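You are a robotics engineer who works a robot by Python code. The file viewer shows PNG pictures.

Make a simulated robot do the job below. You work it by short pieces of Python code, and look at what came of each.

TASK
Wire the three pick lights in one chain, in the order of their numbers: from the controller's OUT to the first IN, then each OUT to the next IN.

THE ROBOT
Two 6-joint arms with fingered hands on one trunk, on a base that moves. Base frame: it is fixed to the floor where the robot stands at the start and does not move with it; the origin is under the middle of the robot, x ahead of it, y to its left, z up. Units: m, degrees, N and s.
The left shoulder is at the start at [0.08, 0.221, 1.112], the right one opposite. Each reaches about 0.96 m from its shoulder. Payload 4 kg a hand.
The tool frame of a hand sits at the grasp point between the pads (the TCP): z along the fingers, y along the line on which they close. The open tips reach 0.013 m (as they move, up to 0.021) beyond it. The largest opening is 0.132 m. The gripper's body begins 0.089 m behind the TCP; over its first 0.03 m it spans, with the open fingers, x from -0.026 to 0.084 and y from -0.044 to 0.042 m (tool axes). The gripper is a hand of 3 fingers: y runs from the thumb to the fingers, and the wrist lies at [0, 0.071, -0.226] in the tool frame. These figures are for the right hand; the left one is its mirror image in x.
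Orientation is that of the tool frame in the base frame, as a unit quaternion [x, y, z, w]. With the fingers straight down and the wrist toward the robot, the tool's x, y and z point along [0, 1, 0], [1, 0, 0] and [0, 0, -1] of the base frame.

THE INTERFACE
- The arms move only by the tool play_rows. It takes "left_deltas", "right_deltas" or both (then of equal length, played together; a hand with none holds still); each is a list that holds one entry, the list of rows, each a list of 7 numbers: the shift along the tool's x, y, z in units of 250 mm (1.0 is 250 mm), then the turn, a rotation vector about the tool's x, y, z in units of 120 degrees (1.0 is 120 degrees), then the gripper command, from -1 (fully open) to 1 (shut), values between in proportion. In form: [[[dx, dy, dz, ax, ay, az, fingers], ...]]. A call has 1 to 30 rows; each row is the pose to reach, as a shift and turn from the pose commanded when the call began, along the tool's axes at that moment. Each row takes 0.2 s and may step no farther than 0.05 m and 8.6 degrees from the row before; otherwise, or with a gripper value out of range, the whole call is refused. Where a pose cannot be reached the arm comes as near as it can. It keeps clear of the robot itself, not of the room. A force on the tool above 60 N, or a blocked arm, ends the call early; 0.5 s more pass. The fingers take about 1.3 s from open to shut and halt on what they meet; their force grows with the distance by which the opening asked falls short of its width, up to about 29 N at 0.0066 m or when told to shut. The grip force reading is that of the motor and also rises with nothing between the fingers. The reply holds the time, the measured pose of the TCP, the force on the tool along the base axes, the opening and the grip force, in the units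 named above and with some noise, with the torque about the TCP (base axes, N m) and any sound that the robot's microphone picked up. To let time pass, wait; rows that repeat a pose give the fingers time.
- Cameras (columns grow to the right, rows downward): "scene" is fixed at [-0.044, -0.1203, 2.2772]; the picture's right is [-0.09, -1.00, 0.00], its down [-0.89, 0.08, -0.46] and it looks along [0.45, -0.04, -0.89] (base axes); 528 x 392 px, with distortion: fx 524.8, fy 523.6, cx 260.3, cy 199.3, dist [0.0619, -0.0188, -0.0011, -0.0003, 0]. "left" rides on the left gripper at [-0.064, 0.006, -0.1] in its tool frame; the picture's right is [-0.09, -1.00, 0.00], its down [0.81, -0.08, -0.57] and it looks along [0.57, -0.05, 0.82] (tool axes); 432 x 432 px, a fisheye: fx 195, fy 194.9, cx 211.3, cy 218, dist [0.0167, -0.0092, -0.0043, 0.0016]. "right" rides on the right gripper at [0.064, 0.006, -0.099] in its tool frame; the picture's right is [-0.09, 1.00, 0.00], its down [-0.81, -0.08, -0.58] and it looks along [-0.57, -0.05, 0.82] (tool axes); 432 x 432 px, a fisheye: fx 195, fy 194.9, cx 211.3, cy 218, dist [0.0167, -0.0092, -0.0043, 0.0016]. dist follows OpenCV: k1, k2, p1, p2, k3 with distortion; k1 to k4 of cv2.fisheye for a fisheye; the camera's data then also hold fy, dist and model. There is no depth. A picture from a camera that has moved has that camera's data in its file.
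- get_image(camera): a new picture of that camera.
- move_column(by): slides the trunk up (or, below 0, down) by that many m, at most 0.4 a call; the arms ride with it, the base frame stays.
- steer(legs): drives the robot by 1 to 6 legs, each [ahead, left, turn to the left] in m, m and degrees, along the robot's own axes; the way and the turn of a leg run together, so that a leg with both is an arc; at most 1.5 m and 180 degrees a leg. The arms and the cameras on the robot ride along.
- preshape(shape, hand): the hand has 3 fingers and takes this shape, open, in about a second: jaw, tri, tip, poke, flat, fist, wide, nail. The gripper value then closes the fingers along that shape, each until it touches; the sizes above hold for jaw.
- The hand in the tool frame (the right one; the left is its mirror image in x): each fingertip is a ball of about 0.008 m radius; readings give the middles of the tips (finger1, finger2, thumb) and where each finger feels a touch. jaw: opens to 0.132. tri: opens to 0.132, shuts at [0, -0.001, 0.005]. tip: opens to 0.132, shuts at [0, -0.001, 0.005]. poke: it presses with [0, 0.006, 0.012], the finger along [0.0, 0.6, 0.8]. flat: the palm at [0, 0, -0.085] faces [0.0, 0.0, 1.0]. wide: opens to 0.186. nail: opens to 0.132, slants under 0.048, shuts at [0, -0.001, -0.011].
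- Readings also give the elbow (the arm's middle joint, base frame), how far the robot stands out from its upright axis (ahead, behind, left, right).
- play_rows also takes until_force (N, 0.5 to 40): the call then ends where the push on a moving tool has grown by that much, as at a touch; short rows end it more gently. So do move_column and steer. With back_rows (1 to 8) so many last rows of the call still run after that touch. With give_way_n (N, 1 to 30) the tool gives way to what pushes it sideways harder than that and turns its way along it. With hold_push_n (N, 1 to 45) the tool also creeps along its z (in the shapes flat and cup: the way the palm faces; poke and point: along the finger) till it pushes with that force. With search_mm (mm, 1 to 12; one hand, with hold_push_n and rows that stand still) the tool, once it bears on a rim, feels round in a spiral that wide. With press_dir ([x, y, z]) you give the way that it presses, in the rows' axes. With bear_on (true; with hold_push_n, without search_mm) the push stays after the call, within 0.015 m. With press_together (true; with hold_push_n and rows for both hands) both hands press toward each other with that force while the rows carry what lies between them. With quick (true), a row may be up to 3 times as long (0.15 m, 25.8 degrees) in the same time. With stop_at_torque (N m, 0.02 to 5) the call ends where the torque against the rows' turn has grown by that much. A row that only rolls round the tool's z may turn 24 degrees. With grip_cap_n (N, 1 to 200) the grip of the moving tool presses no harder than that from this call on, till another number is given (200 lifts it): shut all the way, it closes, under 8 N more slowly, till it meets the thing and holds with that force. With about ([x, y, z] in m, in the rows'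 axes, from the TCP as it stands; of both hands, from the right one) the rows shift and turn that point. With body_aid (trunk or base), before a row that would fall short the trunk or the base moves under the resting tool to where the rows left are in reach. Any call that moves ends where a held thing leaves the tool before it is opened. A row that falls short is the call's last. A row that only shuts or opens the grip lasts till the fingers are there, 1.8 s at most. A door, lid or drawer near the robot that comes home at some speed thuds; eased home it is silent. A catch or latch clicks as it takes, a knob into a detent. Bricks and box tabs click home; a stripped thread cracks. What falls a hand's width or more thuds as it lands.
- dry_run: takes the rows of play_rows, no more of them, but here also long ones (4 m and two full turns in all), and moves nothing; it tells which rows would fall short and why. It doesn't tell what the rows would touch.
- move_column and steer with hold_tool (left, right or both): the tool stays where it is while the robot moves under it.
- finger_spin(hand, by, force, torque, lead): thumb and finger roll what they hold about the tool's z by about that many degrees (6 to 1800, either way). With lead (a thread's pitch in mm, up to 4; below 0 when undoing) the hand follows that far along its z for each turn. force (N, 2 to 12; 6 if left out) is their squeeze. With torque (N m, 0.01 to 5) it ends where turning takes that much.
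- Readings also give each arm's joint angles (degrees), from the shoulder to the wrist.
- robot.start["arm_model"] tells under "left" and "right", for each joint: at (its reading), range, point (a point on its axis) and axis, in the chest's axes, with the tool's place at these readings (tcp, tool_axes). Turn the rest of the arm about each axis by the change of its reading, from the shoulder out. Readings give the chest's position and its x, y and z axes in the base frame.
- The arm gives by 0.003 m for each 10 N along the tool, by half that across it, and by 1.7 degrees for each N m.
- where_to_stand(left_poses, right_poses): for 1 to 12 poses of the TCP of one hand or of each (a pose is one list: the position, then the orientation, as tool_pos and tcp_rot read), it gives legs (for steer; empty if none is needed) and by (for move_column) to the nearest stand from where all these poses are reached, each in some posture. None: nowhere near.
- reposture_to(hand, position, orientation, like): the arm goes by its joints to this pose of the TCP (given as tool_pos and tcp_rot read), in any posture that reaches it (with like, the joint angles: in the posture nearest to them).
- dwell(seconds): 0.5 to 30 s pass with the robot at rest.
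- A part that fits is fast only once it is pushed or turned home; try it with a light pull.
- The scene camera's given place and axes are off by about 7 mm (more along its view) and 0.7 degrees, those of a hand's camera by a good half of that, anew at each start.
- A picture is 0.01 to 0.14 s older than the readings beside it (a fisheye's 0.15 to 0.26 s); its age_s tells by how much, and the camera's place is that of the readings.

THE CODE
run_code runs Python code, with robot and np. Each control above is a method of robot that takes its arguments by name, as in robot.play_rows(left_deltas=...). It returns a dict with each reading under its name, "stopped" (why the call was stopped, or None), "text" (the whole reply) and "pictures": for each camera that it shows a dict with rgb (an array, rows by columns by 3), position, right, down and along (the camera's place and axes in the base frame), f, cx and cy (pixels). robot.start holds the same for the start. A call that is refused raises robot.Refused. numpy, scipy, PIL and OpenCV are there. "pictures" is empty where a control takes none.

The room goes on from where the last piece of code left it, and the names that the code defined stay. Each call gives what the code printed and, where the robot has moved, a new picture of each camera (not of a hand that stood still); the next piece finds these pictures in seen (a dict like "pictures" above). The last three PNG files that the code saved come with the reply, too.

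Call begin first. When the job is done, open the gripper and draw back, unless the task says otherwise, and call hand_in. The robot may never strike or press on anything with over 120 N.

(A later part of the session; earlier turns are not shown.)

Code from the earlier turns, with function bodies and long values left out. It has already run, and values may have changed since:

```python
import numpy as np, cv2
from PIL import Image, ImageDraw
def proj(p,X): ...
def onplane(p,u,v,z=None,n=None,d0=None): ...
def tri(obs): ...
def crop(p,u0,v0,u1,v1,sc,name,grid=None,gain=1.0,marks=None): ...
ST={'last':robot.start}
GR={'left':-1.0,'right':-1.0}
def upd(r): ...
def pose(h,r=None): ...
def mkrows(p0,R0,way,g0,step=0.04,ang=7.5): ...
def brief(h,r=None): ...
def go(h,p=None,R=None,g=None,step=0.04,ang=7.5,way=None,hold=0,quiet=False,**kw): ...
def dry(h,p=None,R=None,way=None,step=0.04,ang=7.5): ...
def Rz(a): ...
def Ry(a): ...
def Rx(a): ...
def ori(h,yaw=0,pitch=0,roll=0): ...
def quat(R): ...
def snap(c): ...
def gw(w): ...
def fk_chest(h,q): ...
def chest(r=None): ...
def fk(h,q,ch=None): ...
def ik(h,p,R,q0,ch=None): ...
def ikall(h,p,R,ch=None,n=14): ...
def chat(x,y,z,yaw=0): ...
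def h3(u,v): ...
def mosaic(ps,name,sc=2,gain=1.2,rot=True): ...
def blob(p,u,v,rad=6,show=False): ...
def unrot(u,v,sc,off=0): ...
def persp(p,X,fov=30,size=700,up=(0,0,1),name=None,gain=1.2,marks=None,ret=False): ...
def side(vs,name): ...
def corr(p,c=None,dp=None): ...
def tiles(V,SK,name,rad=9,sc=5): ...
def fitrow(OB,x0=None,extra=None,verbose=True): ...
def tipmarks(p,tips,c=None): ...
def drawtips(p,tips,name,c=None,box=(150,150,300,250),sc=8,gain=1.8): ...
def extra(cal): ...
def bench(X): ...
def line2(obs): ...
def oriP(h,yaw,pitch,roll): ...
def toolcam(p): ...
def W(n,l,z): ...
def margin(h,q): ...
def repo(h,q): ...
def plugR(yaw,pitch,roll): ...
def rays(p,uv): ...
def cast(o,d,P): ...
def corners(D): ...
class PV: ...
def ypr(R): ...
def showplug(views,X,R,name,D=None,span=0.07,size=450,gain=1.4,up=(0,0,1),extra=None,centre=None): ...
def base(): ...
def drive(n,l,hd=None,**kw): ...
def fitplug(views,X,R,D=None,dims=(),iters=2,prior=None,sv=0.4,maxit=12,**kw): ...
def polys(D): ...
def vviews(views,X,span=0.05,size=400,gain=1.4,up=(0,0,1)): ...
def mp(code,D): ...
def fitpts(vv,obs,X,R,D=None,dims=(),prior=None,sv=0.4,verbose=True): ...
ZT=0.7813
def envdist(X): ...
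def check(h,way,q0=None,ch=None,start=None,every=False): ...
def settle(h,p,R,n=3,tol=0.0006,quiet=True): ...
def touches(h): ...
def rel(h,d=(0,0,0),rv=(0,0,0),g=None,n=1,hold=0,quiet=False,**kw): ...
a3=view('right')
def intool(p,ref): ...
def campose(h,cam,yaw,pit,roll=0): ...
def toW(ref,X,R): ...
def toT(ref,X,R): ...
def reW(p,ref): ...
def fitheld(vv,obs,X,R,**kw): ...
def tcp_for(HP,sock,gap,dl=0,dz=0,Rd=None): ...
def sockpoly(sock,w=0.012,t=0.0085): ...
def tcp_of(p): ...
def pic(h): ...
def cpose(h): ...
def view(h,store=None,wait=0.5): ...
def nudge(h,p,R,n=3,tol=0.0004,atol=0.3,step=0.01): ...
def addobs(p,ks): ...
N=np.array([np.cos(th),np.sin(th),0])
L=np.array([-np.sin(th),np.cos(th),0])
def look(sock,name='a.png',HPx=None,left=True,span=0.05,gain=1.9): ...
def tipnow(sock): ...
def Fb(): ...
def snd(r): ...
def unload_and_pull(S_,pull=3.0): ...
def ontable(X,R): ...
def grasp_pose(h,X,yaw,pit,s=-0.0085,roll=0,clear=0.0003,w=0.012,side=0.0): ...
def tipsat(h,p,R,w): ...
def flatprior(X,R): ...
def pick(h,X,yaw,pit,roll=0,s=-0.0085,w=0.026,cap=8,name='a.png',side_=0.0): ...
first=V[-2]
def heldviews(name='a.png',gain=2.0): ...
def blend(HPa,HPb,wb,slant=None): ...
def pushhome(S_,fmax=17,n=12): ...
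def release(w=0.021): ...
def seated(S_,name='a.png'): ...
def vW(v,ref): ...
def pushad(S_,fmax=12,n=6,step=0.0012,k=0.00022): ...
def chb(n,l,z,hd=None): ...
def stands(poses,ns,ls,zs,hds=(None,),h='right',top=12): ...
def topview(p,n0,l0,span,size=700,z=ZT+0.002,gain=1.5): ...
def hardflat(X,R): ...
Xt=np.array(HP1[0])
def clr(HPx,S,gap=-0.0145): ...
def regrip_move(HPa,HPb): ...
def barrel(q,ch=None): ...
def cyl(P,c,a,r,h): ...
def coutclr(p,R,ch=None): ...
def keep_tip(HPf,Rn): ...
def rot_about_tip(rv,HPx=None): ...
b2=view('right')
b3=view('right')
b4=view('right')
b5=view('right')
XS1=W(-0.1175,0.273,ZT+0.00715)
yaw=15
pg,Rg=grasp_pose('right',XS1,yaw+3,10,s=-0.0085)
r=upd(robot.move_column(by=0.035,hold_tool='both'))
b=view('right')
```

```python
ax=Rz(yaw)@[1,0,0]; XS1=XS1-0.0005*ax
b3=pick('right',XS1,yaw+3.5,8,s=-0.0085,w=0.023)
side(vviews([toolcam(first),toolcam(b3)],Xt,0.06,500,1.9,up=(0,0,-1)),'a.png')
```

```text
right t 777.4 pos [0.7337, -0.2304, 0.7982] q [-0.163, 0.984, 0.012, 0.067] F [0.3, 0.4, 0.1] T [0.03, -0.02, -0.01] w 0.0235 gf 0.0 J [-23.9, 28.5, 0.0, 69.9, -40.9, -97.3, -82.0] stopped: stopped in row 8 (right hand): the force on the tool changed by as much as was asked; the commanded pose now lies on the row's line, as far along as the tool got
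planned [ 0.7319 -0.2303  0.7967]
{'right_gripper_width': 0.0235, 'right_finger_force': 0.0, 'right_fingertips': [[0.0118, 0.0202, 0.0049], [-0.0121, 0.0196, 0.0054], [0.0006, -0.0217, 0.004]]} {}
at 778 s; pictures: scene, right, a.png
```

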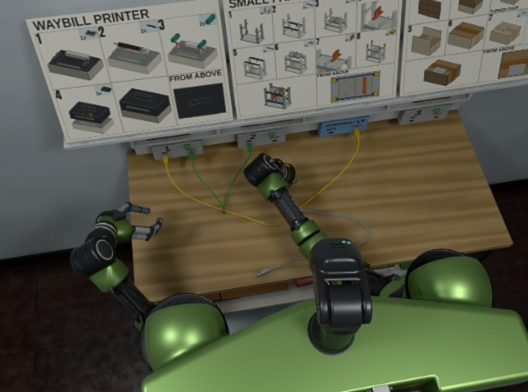

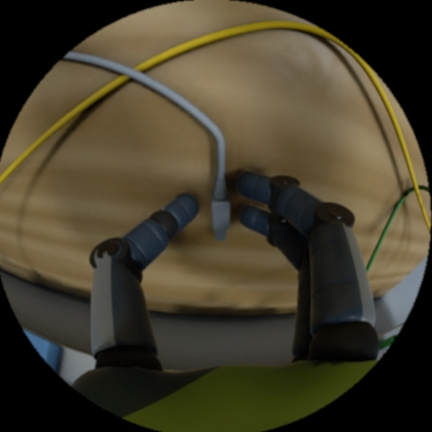

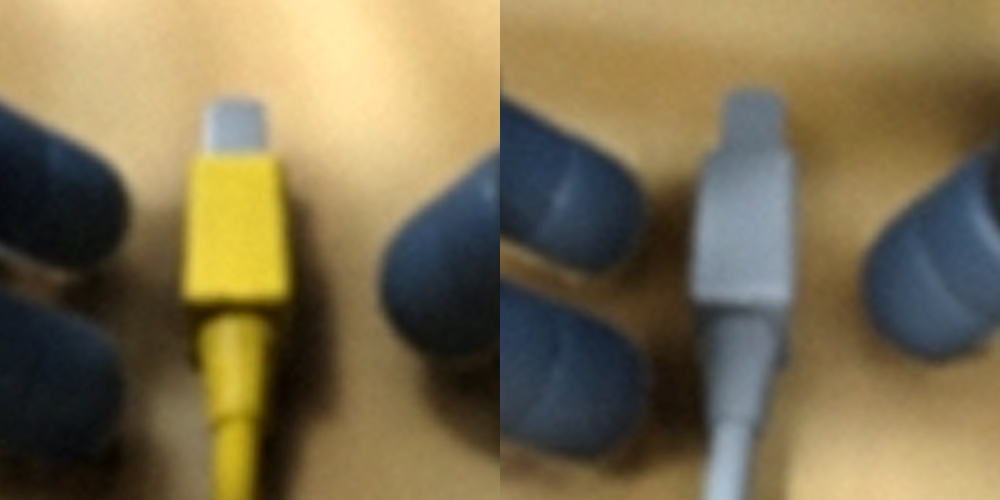

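```python
rel('right',0.0015*ax,hold=1,quiet=True)
for i in range(8):
    r=rel('right',[0,0,-0.0006],hold=2,quiet=True); F=r['right_wrist_force']; print(F,r.get('right_touch'))
    if F[2]>3.0: break
b3=view('right')
r=rel('right',g=1.0,hold=3,grip_cap_n=8); touches('right'); b4=view('right')
side(vviews([toolcam(b3),toolcam(b4),toolcam(a3)],Xt,0.06,500,1.9,up=(0,0,-1)),'a.png')
```

```text
[0.6, -0.3, 1.2] [[0.0165, 0.0191, 0.0146], None, None]
[-0.1, -0.4, 3.0] [[0.0157, 0.0174, 0.0144], None, None]
[1.0, 0.7, 2.8] [[0.0158, 0.017, 0.0131], None, None]
[0.3, -0.1, 4.5] [[0.0162, 0.0179, 0.014], None, None]
right t 783.7 pos [0.7346, -0.2287, 0.7959] q [-0.162, 0.984, 0.013, 0.068] F [-0.7, 1.8, 4.9] T [0.05, 0.08, -0.05] w 0.0058 gf 8.0 J [-23.8, 28.9, 0.0, 69.1, -40.7, -96.9, -81.8] stopped: None
{'right_gripper_width': 0.0058, 'right_finger_force': 8.0, 'right_fingertips': [[0.0122, 0.0123, 0.0047], [-0.0116, 0.0104, 0.0058], [0.0003, -0.012, 0.004]], 'right_touch': [[0.013, 0.0074, 0.0099], [-0.0118, 0.0053, 0.0061], [-0.0006, -0.0048, 0.0041]]} {}
at 784 s; pictures: scene, right, a.png
```

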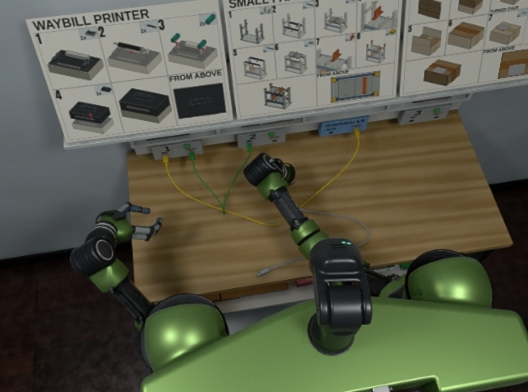

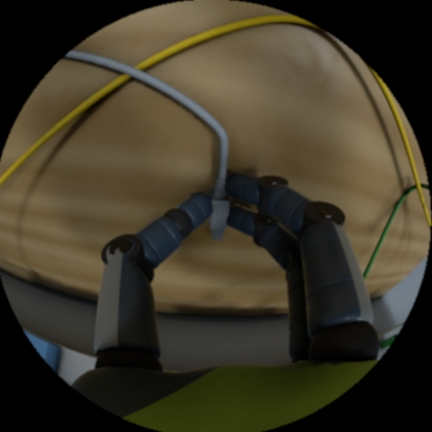

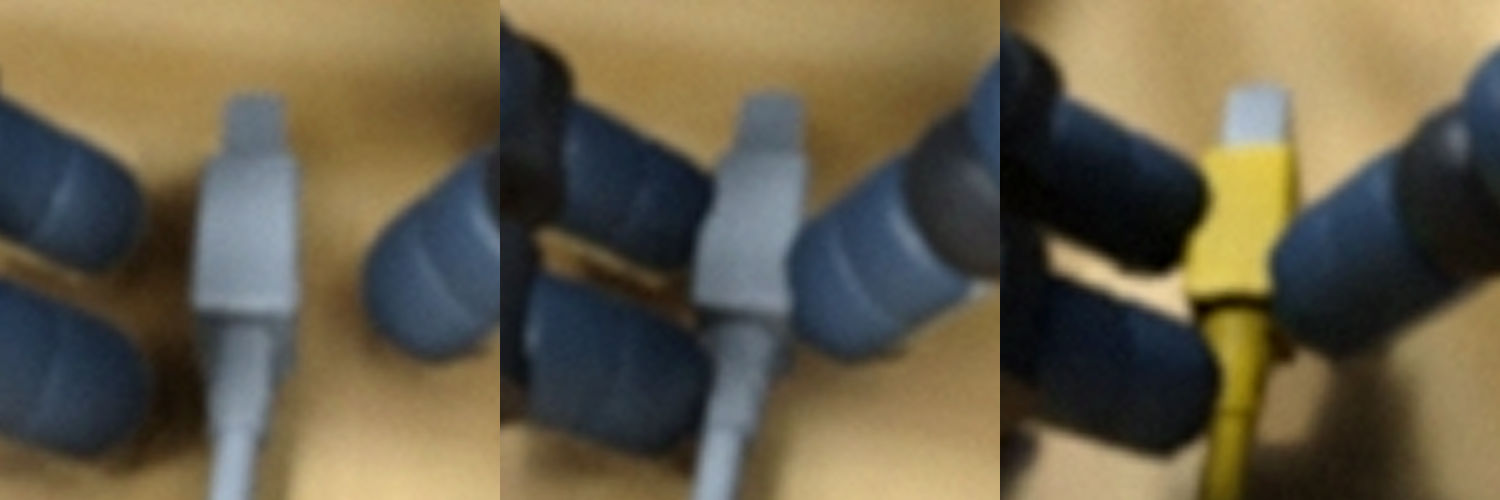

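```python
rel('right',[0,0,0.010],n=5,hold=2,quiet=True); touches('right'); b5=view('right')
r=rel('right',g=1.0,hold=4,grip_cap_n=16); touches('right'); b6=view('right')
upd(robot.dwell(seconds=5)); touches('right'); b7=view('right')
side(vviews([toolcam(b5),toolcam(b6),toolcam(b7),toolcam(a3)],Xt,0.06,400,1.9,up=(0,0,-1)),'a.png')
```

```text
{'right_gripper_width': 0.0052, 'right_finger_force': 7.5, 'right_fingertips': [[0.0122, 0.0123, 0.0047], [-0.0116, 0.0104, 0.0058], [0.0003, -0.012, 0.004]], 'right_touch': [[0.0119, 0.0059, 0.0072], [-0.0111, 0.0058, 0.0057], [-0.0009, -0.0043, 0.0052]]} {}
right t 787.5 pos [0.7338, -0.2307, 0.8043] q [-0.163, 0.984, 0.012, 0.069] F [-0.8, -0.4, 0.1] T [-0.01, -0.01, 0.03] w 0.0055 gf 16.2 J [-23.9, 28.7, 0.0, 70.8, -41.0, -98.1, -82.8] stopped: None
{'right_gripper_width': 0.0055, 'right_finger_force': 16.2, 'right_fingertips': [[0.0119, 0.0114, 0.0049], [-0.0116, 0.0104, 0.0058], [0.0007, -0.011, 0.0029]], 'right_touch': [[0.012, 0.0056, 0.0069], [-0.0108, 0.006, 0.0047], [-0.0013, -0.0048, 0.004]]} {}
{'right_gripper_width': 0.0059, 'right_finger_force': 15.9, 'right_fingertips': [[0.0119, 0.0114, 0.0049], [-0.0116, 0.0104, 0.0058], [0.0007, -0.011, 0.0029]], 'right_touch': [[0.0123, 0.0061, 0.0076], [-0.011, 0.0064, 0.0056], [-0.0011, -0.0048, 0.0041]]} {}
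at 794 s; pictures: scene, right, a.png
```

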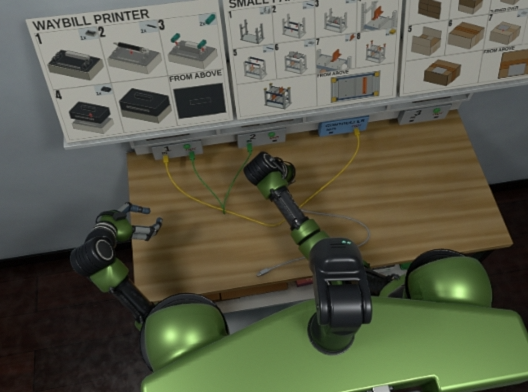

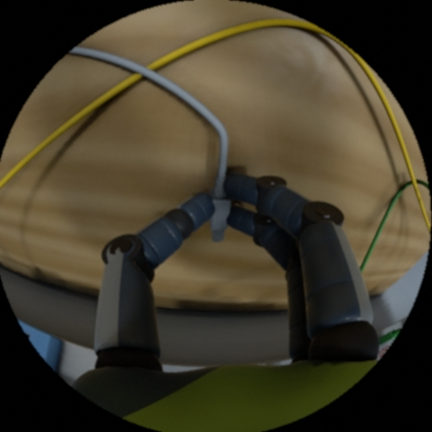

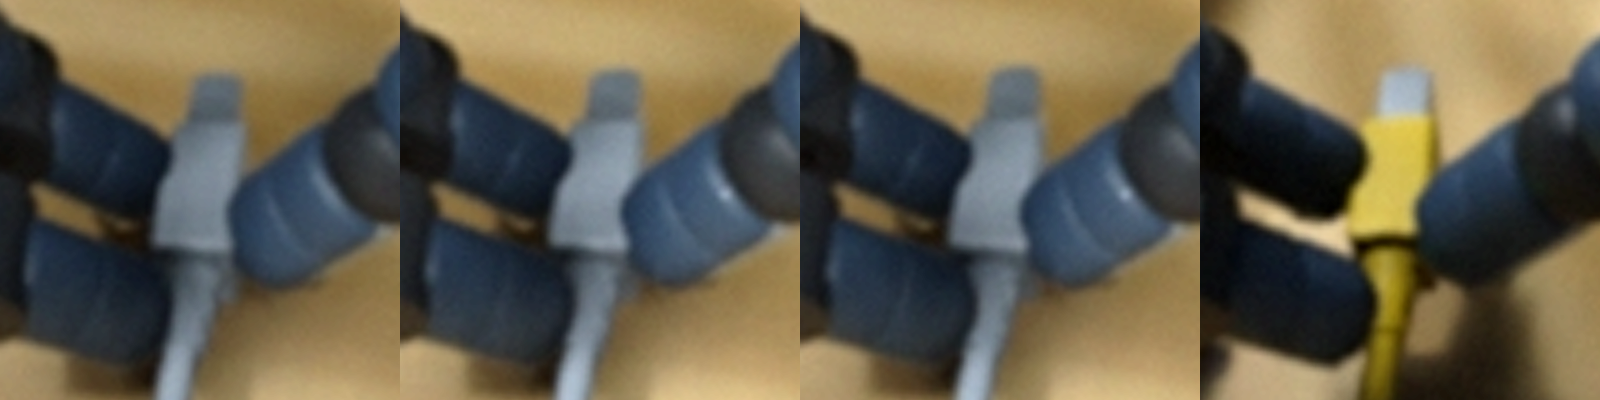

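```python
p0,R0=pose('right')
w=[(p0+[0,0,0.03]-0.015*N-0.01*L,oriP('right',25,8,0),None),(W(-0.20,0.14,0.84),oriP('right',35,10,10),None)]
check('right',w); go('right',way=w,step=0.015,ang=4); touches('right')
drive(-0.768,0.03,hd=base()[1]); brief('right'); touches('right'); print(bench(pose('right')[0]),bench(pose('left')[0]))
b8=view('right')
side(vviews([toolcam(b7),toolcam(b8)],Xt,0.06,500,1.9,up=(0,0,-1)),'a.png')
```

```text
rows 5 end q [  -6.   11.  104.  -24.  -94. -115.] margin 16.212 @0; ikerr -0.000 @4; jump -10.163 @0; wrist 0.113 ledge@0; elbow 0.228 table@2; fore 0.215 ledge@0; tcp 0.053 table@0; cam 0.127 table@4;
right t 799.8 pos [0.6699, -0.3674, 0.8416] q [-0.289, 0.949, 0.108, 0.059] F [0.2, -0.8, -0.4] T [0.0, -0.01, -0.02] w 0.0059 gf 15.7 J [-5.7, 10.5, 0.0, 105.0, -24.3, -94.3, -115.2] stopped: None
{'right_gripper_width': 0.0059, 'right_finger_force': 15.7, 'right_fingertips': [[0.0119, 0.0114, 0.0049], [-0.0116, 0.0104, 0.0058], [0.0007, -0.011, 0.0029]], 'right_touch': [[0.0111, 0.005, 0.0063], [-0.0112, 0.0057, 0.0052], [-0.0009, -0.0048, 0.0037]]} {}
base [-0.767   0.0324] 5.5 None [0.595, 0.29, 0.494, 0.299]
right t 802.3 pos [0.6947, -0.6554, 0.8412] q [-0.291, 0.949, 0.11, 0.059] F [0.1, 0.3, -0.6] T [0.03, 0.0, 0.0] w 0.0058 gf 16.4 J [-5.5, 10.5, 0.0, 105.1, -23.8, -94.1, -115.7] stopped: None
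{'right_gripper_width': 0.0058, 'right_finger_force': 16.4, 'right_fingertips': [[0.0119, 0.0114, 0.0049], [-0.0116, 0.0104, 0.0058], [0.0007, -0.011, 0.0029]], 'right_touch': [[0.0115, 0.0062, 0.0071], [-0.0109, 0.0061, 0.0047], [-0.0015, -0.0052, 0.0041]]} {}
[-0.2013 -0.1494  0.8412] [-0.2555  0.3551  0.9994]
at 803 s; pictures: scene, right, left, a.png
```

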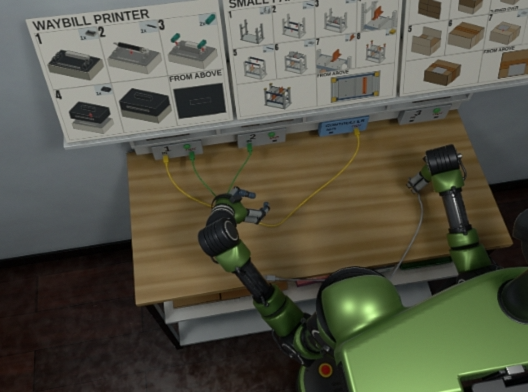

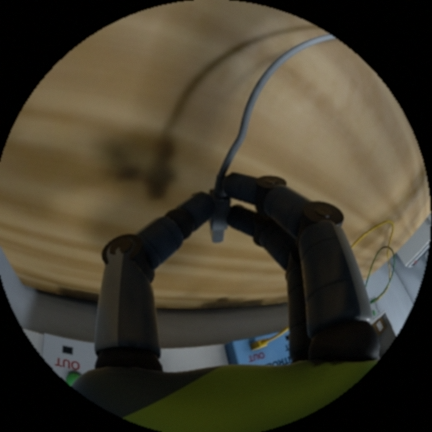

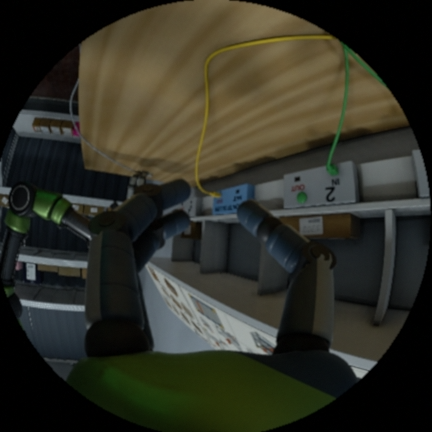

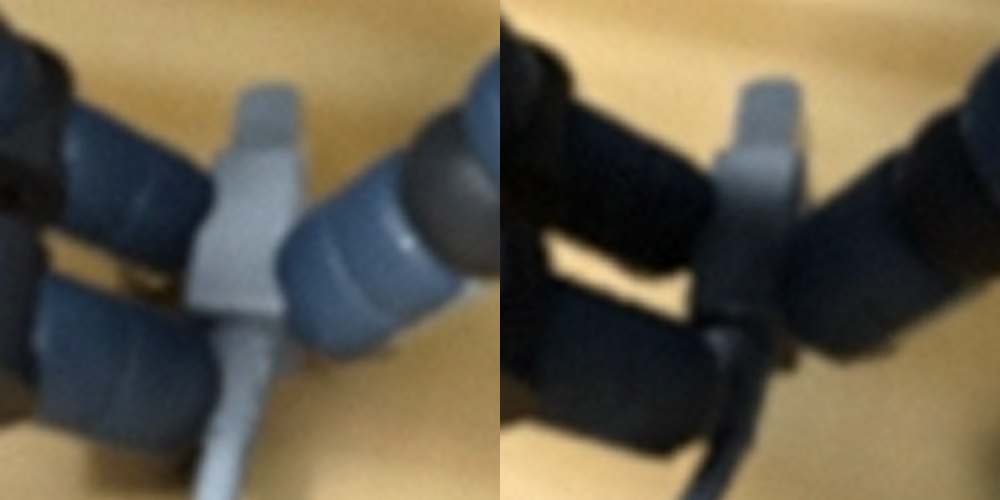

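```python
l=pic('left'); sc=snap('scene')
side([persp(corr(l),W(-0.40,0.15,ZT),70,700,gain=1.8),persp(sc,W(-0.38,0.15,ZT),22,700,gain=1.5)],'a.png')
```

```text
at 803 s; pictures: a.png
```

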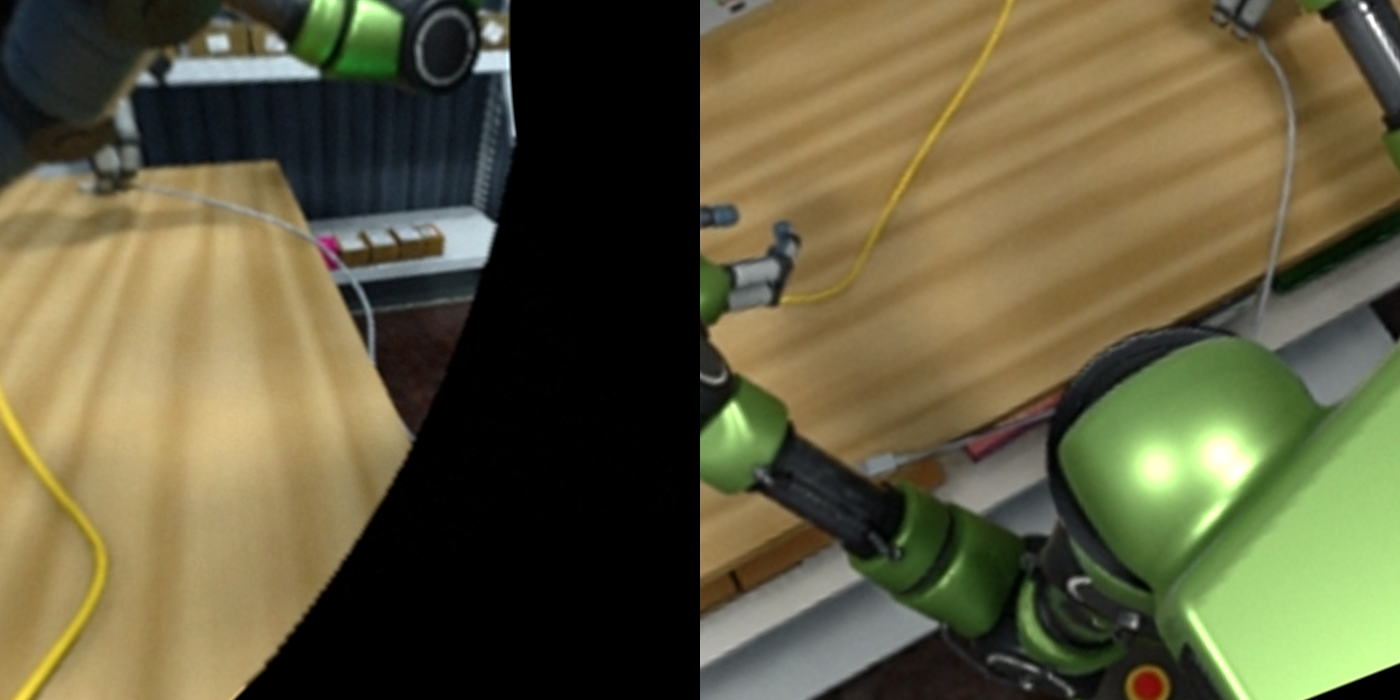

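```python
XS2=onplane(sc,271,277,z=ZT+0.007); print(bench(XS2))
ph=W(-0.39,0.335,0.87); Rh=oriP('left',-75,5,0)
check('left',[(W(-0.33,0.35,0.93),oriP('left',-65,25,0),None),(ph,Rh,None),(ph-[0,0,0.075],Rh,None),(W(-0.30,0.39,0.80),Rh,None)],every=True)
print(robot.dry_run(left_deltas=[mkrows(*pose('left'),[(ph,Rh,None),(ph-[0,0,0.075],Rh,None)],GR['left'])])['text'])
```

```text
[-0.399   0.3303  0.7883]
0 [  36.    3.  127.   39.  -86. -159.]
1 [  35.    1.  129.   35.  -88. -164.]
2 [  33.   -1.  131.   31.  -90. -168.]
3 [  31.   -3.  133.   26.  -91. -172.]
4 [  27.   -7.  135.   17.  -90. -172.]
5 [  20.  -12.  137.    6.  -86. -172.]
6 [  13.  -18.  139.   -4.  -79. -172.]
7 [  12.  -21.  134.   -5.  -72. -172.]
8 [  12.  -22.  128.   -6.  -65. -172.]
9 [  14.  -17.  124.   -5.  -67. -172.]
10 [  15.  -11.  120.   -5.  -68. -172.]
11 [  17.   -6.  115.   -5.  -68. -172.]
rows 12 end q [  17.   -6.  115.   -5.  -68. -172.] margin 0.000 @3; ikerr -0.284 @11; jump -10.609 @6; wrist 0.241 table@9; elbow 0.276 table@0; fore 0.210 table@11; tcp 0.014 table@8; cam 0.095 table@8;
left hand would fall short: row 4, 5, 6, 7, 8, 9 (row 4: joint 6 at its end (1 is at the shoulder); short by 0.01 m and 3.0 degrees; another posture of the arm reaches the last pose; with body_aid the robot looks for a place from which the rows are in reach)
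left fingertips at the last pose, as now bent (base frame): [[0.44, -0.185, 0.79], [0.446, -0.208, 0.793], [0.488, -0.184, 0.793]]
at 803 s; pictures: scene
```

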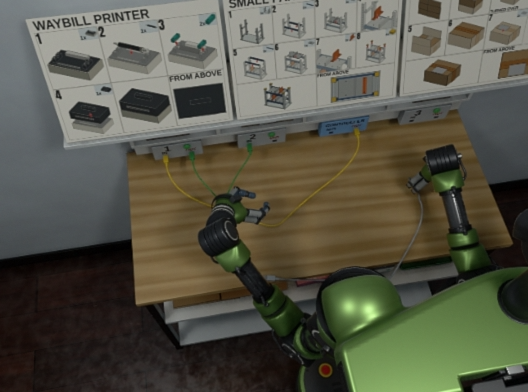

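```python
for l_ in (0.2,0.26,0.32):
    ch=chb(-0.767,l_,1.321,5.5); q,e=ik('left',ph-[0,0,0.075],Rh,np.array([0,0,0,120,-10,-70,-150.]),ch); q2,e2=ik('right',*pose('right'),np.array(ST['last']['right_joint angles']),ch); print(l_,np.round(q),round(e,3),np.round(q2),round(e2,3))
drive(-0.775,0.28,hd=base()[1],hold_tool='both'); brief('right'); brief('left'); print(bench(pose('right')[0]))
sc=snap('scene'); side([persp(sc,W(-0.38,0.15,ZT),22,700,gain=1.5)],'a.png')
check('left',[(W(-0.33,0.35,0.93),oriP('left',-65,25,0),None),(ph,Rh,None),(ph-[0,0,0.075],Rh,None),(W(-0.30,0.39,0.80),Rh,None)])
```

```text
0.2 [ -20.  -21.    0.  127.  -16.  -70. -149.] 0.0 [  16.   14.    0.  100.  -15.  -86. -134.] 0.0
0.26 [ -32.  -16.    0.  124.  -23.  -75. -137.] 0.0 [  23.   16.    0.   96.  -12.  -84. -140.] 0.0
0.32 [ -42.  -11.    0.  119.  -28.  -79. -129.] 0.0 [  29.   20.    0.   91.   -8.  -81. -145.] 0.0
base [-0.773  0.273] 5.7 None [0.602, 0.29, 0.299, 0.515]
right t 808.3 pos [0.6961, -0.658, 0.8401] q [-0.292, 0.948, 0.111, 0.058] F [0.5, -0.4, -0.5] T [0.01, 0.03, -0.02] w 0.0058 gf 16.3 J [25.4, 17.9, 0.0, 94.8, -10.2, -83.0, -141.8] stopped: None
left t 808.3 pos [0.5979, -0.1615, 0.9978] q [0.804, -0.419, 0.375, 0.195] F [0.5, 0.4, 0.3] T [0.03, -0.03, 0.05] w 0.03 gf 0.1 J [-6.6, -3.9, 0.0, 135.6, 6.0, -71.2, -123.6] stopped: None
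[-0.2001 -0.1521  0.8401]
rows 12 end q [ -18.   -5.  115.  -14.  -72. -151.] margin 10.021 @2; ikerr -0.000 @10; jump -6.469 @7; wrist 0.241 table@9; elbow 0.313 table@0; fore 0.212 table@11; tcp 0.014 table@8; cam 0.095 table@8;
at 808 s; pictures: scene, right, left, a.png
```

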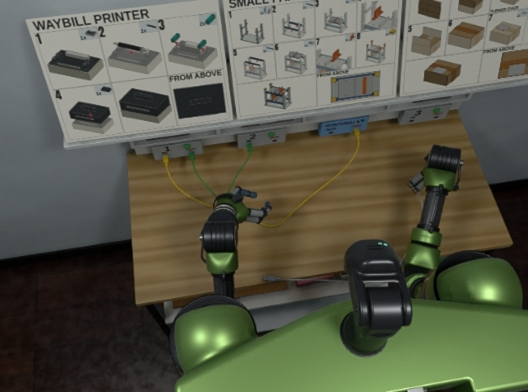

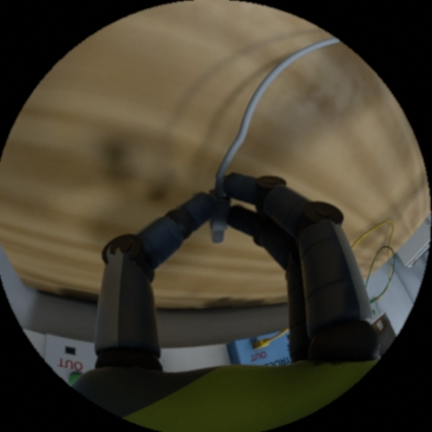

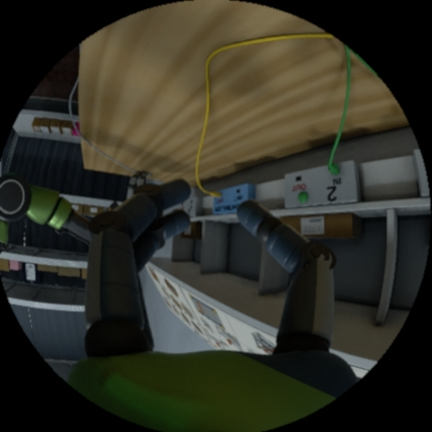

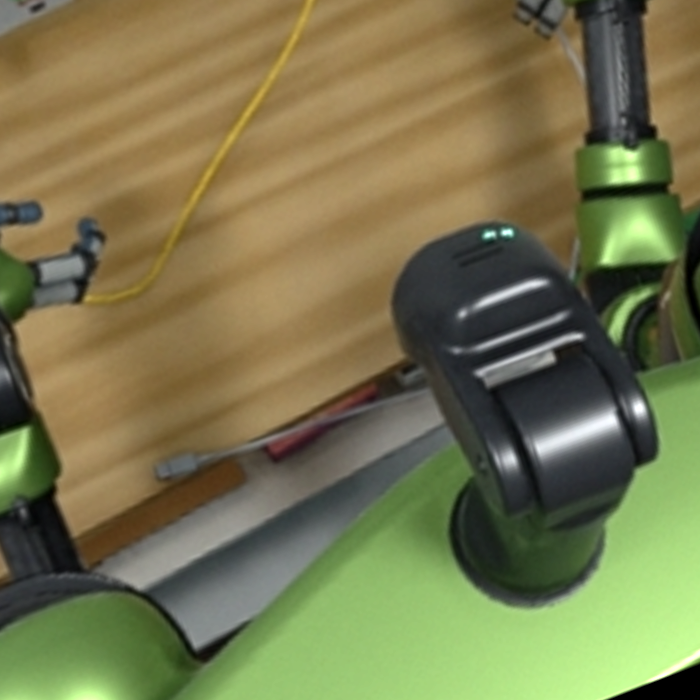

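```python
r=upd(robot.preshape(shape='tip',hand='left')); GR['left']=-1.0; print(r['left_shape'],r['left_gripper_width'])
ph=W(-0.39,0.325,0.865); Rh=oriP('left',-85,5,0)
w=[(W(-0.33,0.35,0.93),oriP('left',-65,25,0),gw(0.034)),(ph,Rh,None)]
check('left',w); go('left',way=w,step=0.03,ang=6,hold=1); VL=[]; l1=view('left',VL)
go('left',W(-0.37,0.30,0.845),oriP('left',-70,5,0),step=0.02,hold=1,quiet=True); l2=view('left',VL)
Image.fromarray(np.hstack([topview(corr(v),-0.39,0.335,0.12,600,z=ZT+0.007,gain=1.7) for v in VL])).save('a.png')
```

```text
tip 0.1318
rows 8 end q [ -34.  -11.  132.  -17.  -84. -149.] margin 10.017 @2; ikerr -0.000 @2; jump -4.379 @7; wrist 0.295 ledge@0; elbow 0.314 table@0; fore 0.278 table@7; tcp 0.084 table@7; cam 0.165 table@7;
left t 811.8 pos [0.465, -0.1978, 0.8662] q [0.738, -0.674, 0.033, 0.028] F [0.2, 0.6, -0.2] T [0.01, 0.01, -0.01] w 0.0342 gf 0.1 J [-33.7, -10.9, 0.0, 132.4, -17.5, -84.6, -149.2] stopped: None
at 814 s; pictures: scene, left, a.png
```

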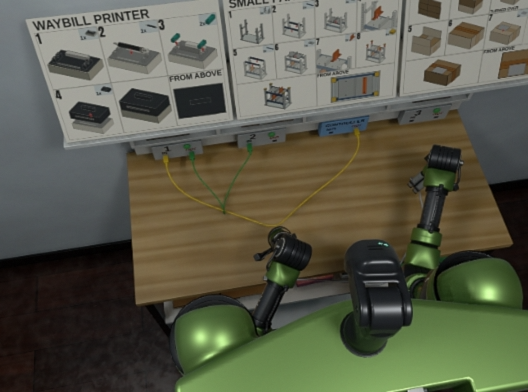

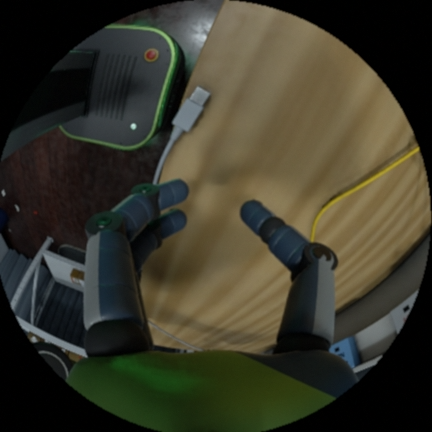

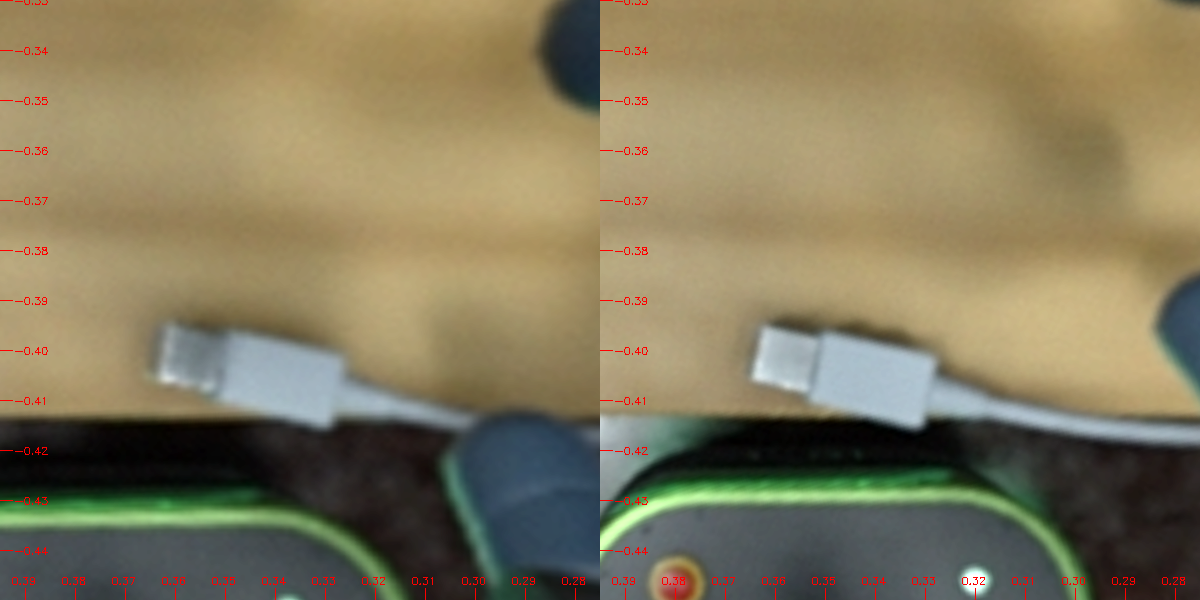

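```python
XS2=W(-0.4052,0.3392,ZT+0.0053); y2=82.5
yh=y2-180; Rg=oriP('left',yh,0,0)
pg=XS2.copy(); pg[2]=ZT+0.0137; pg=pg+0.001*N
check('left',[(pg+[0,0,0.025],Rg,None),(pg,Rg,None)])
go('left',pg+[0,0,0.022],Rg,gw(0.032),step=0.015,ang=5,hold=2); l3=view('left')
print([np.round(bench(l3['tcp'][0]+l3['tcp'][1]@t),4) for t in np.array(ST['last']['left_fingertips'])])
showplug([corr(l3)],XS2,plugR(y2,0,0),'a.png',span=0.08,size=600,gain=1.6)
```

```text
rows 5 end q [ -33.  -17.  125.  -13.  -70. -160.] margin 11.143 @3; ikerr -0.000 @0; jump -7.932 @3; wrist 0.245 table@4; elbow 0.332 table@0; fore 0.251 table@4; tcp 0.014 table@4; cam 0.103 table@4;
left t 815.7 pos [0.4484, -0.1836, 0.8148] q [-0.66, 0.752, 0.0, -0.002] F [-0.4, 0.1, -0.4] T [0.03, -0.04, 0.0] w 0.0321 gf 0.1 J [-32.9, -16.6, 0.0, 128.3, -12.8, -73.8, -160.9] stopped: None
[array([-0.4245,  0.3575,  0.811 ]), array([-0.429 ,  0.3342,  0.8103]), array([-0.3796,  0.3356,  0.8126])]
at 816 s; pictures: scene, left, a.png
```

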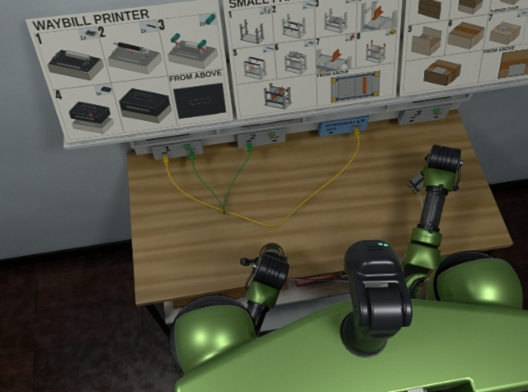

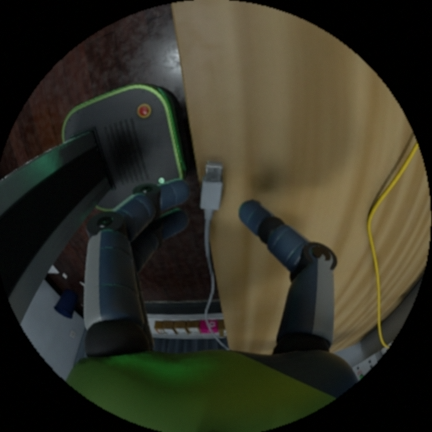

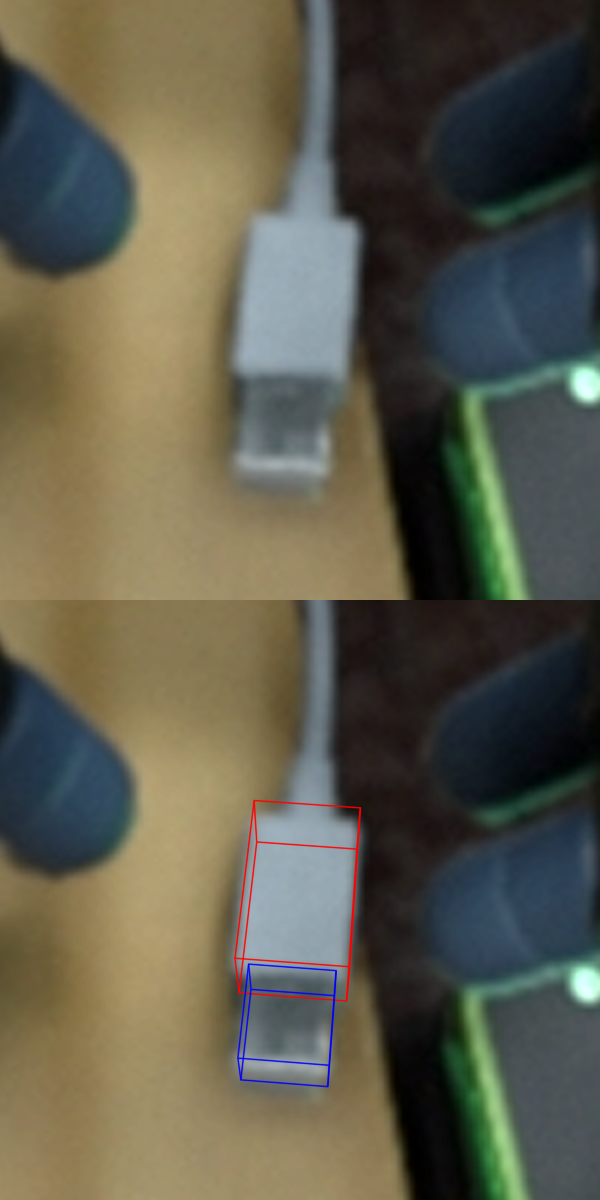

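```python
rel('left',[0,0,-0.013],n=3,hold=1,quiet=True)
for i in range(14):
    r=rel('left',[0,0,-0.001],hold=2,quiet=True); F=r['left_wrist_force']
    if r.get('left_touch') or F[2]>2.0: break
print(i,F,r.get('left_touch'),r['left_tool_pos'])
r=rel('left',g=gw(0.022),hold=2,quiet=True,grip_cap_n=6); touches('left'); l4=view('left')
side(vviews([corr(l4)],XS2,0.08,600,1.6),'a.png')
```

```text
8 [0.0, 1.5, 2.4] [None, None, [-0.0015, -0.0265, 0.0154]] [0.4493, -0.1854, 0.7937]
{'left_gripper_width': 0.0214, 'left_finger_force': 0.2, 'left_fingertips': [[-0.0123, 0.0193, 0.0056], [0.012, 0.0181, 0.0047], [0.0002, -0.019, 0.0036]], 'left_touch': [None, None, [-0.0028, -0.02, 0.0137]]} {}
at 826 s; pictures: scene, left, a.png
```

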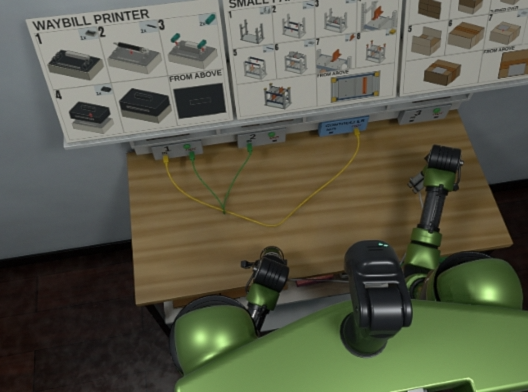

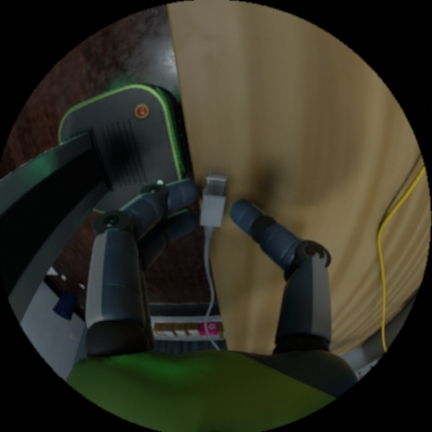

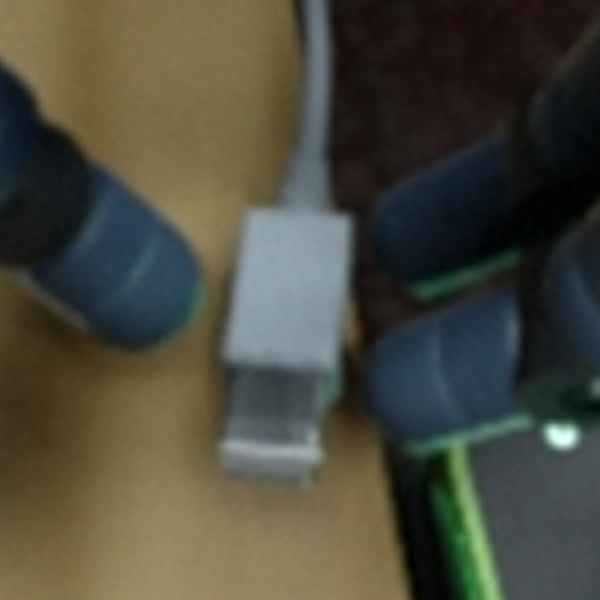

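```python
rel('left',0.0008*N,hold=1,quiet=True)
r=rel('left',g=1.0,hold=3,grip_cap_n=6); touches('left'); l5=view('left')
ok=r.get('left_touch') and all(t is not None for t in r['left_touch']) and r['left_gripper_width']>0.004
print(ok)
if ok:
    r=rel('left',0.012*N+[0,0,0.0015],n=6,hold=1); touches('left')
    r=rel('left',0.02*N+0.003*L+[0,0,0.001],n=6,hold=1); touches('left')
l6=view('left')
side(vviews([toolcam(l5),toolcam(l6)],np.array([0,0,0.008]),0.08,600,1.6,up=(0,0,-1)),'a.png')
```

```text
left t 828.1 pos [0.4498, -0.185, 0.7936] q [-0.659, 0.752, 0.0, -0.002] F [0.2, -0.1, 1.3] T [0.01, -0.04, 0.01] w 0.0111 gf 5.6 J [-32.8, -17.3, 0.0, 125.2, -13.0, -70.1, -160.1] stopped: None
{'left_gripper_width': 0.0111, 'left_finger_force': 5.6, 'left_fingertips': [[-0.0116, 0.012, 0.005], [0.0123, 0.0126, 0.0057], [-0.0002, -0.0163, 0.0035]], 'left_touch': [[-0.0095, 0.0062, 0.0055], [0.0118, 0.0061, 0.005], [-0.0001, -0.0105, 0.0042]]} {}
True
left t 830.2 pos [0.4592, -0.1853, 0.7962] q [-0.66, 0.751, 0.001, -0.007] F [-8.7, -3.9, 4.1] T [-0.1, 0.23, 0.04] w 0.0115 gf 5.4 J [-31.5, -15.5, 0.0, 124.1, -11.8, -70.9, -161.4] stopped: None
{'left_gripper_width': 0.0115, 'left_finger_force': 5.4, 'left_fingertips': [[-0.0117, 0.0131, 0.0056], [0.0125, 0.0196, 0.0079], [0.0002, -0.0143, 0.0021]], 'left_touch': [[-0.011, 0.007, 0.0048], [0.0068, 0.0186, 0.0172], [-0.0014, -0.0071, 0.0029]]} {}
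left t 831.9 pos [0.4815, -0.179, 0.7975] q [-0.659, 0.752, 0.0, -0.003] F [-0.2, -0.5, 0.7] T [0.03, 0.01, 0.01] w 0.0114 gf 6.3 J [-28.8, -13.0, 0.0, 122.1, -10.4, -70.5, -164.3] stopped: None
{'left_gripper_width': 0.0114, 'left_finger_force': 6.3, 'left_fingertips': [[-0.0117, 0.0131, 0.0056], [0.0123, 0.0137, 0.0057], [0.0003, -0.0142, 0.0032]], 'left_touch': [[-0.0103, 0.0074, 0.0055], [0.0117, 0.0073, 0.0054], [-0.0002, -0.008, 0.0035]]} {}
at 832 s; pictures: scene, left, a.png
```

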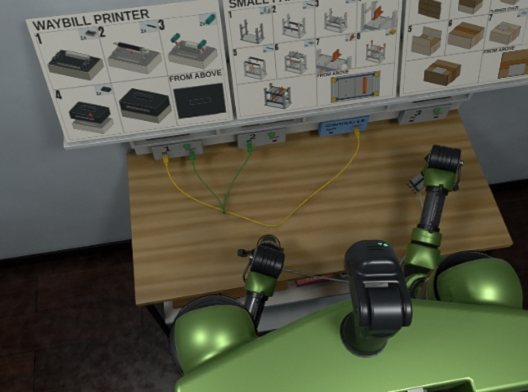

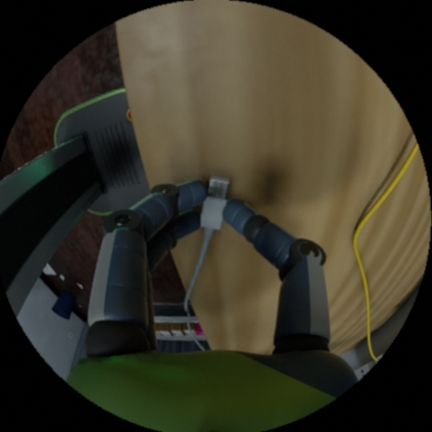

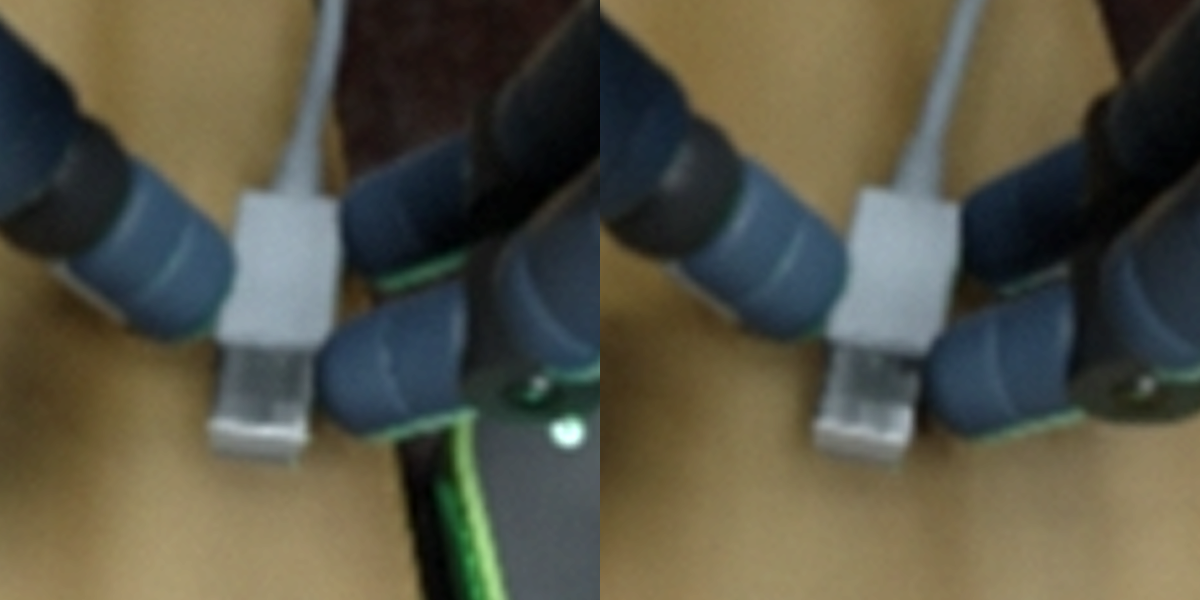

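```python
pl,Rl=pose('left')
w=[(pl+[0,0,0.008]+0.01*N,oriP('left',-92,0,0),None),(W(-0.305,0.39,0.806),oriP('left',-78,0,0),None)]
check('left',w); go('left',way=w,step=0.008,ang=3,hold=1); touches('left')
pr,Rr=pose('right')
w=[(W(-0.14,-0.175,0.845),oriP('right',40,12,25),None)]
check('right',w); go('right',way=w,step=0.01,ang=3,hold=1); touches('right')
l=view('left'); sc=snap('scene')
side([persp(corr(l),W(-0.35,0.15,ZT),80,700,gain=1.6),persp(sc,W(-0.33,0.12,ZT),24,700,gain=1.4)],'a.png')
```

```text
rows 3 end q [ -20.   -4.  115.  -17.  -75. -154.] margin 12.725 @0; ikerr -0.000 @2; jump -5.025 @0; wrist 0.250 table@0; elbow 0.314 table@2; fore 0.216 table@2; tcp 0.024 table@0; cam 0.113 table@0;
left t 835.3 pos [0.5448, -0.127, 0.8058] q [0.776, -0.631, -0.002, -0.003] F [0.1, -1.0, 0.2] T [-0.03, 0.02, -0.03] w 0.0105 gf 6.0 J [-20.8, -4.8, 0.0, 115.9, -17.9, -74.8, -154.3] stopped: None
{'left_gripper_width': 0.0105, 'left_finger_force': 6.0, 'left_fingertips': [[-0.0118, 0.0119, 0.0049], [0.0119, 0.015, 0.0065], [-0.0004, -0.0144, 0.0044]], 'left_touch': [[-0.0104, 0.0072, 0.0058], [0.0128, 0.0075, 0.0064], [-0.0003, -0.0077, 0.0038]]} {}
rows 3 end q [  28.   37.   64.    1.  -84. -146.] margin 25.789 @2; ikerr -0.000 @2; jump -11.747 @2; wrist 0.079 ledge@2; elbow 0.235 table@0; fore 0.173 ledge@2; tcp 0.060 table@0; cam 0.118 table@2;
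right t 838.0 pos [0.7582, -0.6756, 0.8451] q [-0.312, 0.92, 0.238, 0.021] F [0.2, 0.3, -0.9] T [-0.01, 0.01, -0.02] w 0.0059 gf 10.8 J [28.8, 36.5, 0.0, 65.7, 1.2, -84.0, -146.5] stopped: None
{'right_gripper_width': 0.0059, 'right_finger_force': 10.8, 'right_fingertips': [[0.0119, 0.0114, 0.0049], [-0.0116, 0.0104, 0.0058], [0.0007, -0.011, 0.0029]], 'right_touch': [[0.012, 0.0059, 0.0077], [-0.011, 0.0069, 0.0057], [-0.0009, -0.0051, 0.0052]]} {}
at 839 s; pictures: scene, right, left, a.png
```

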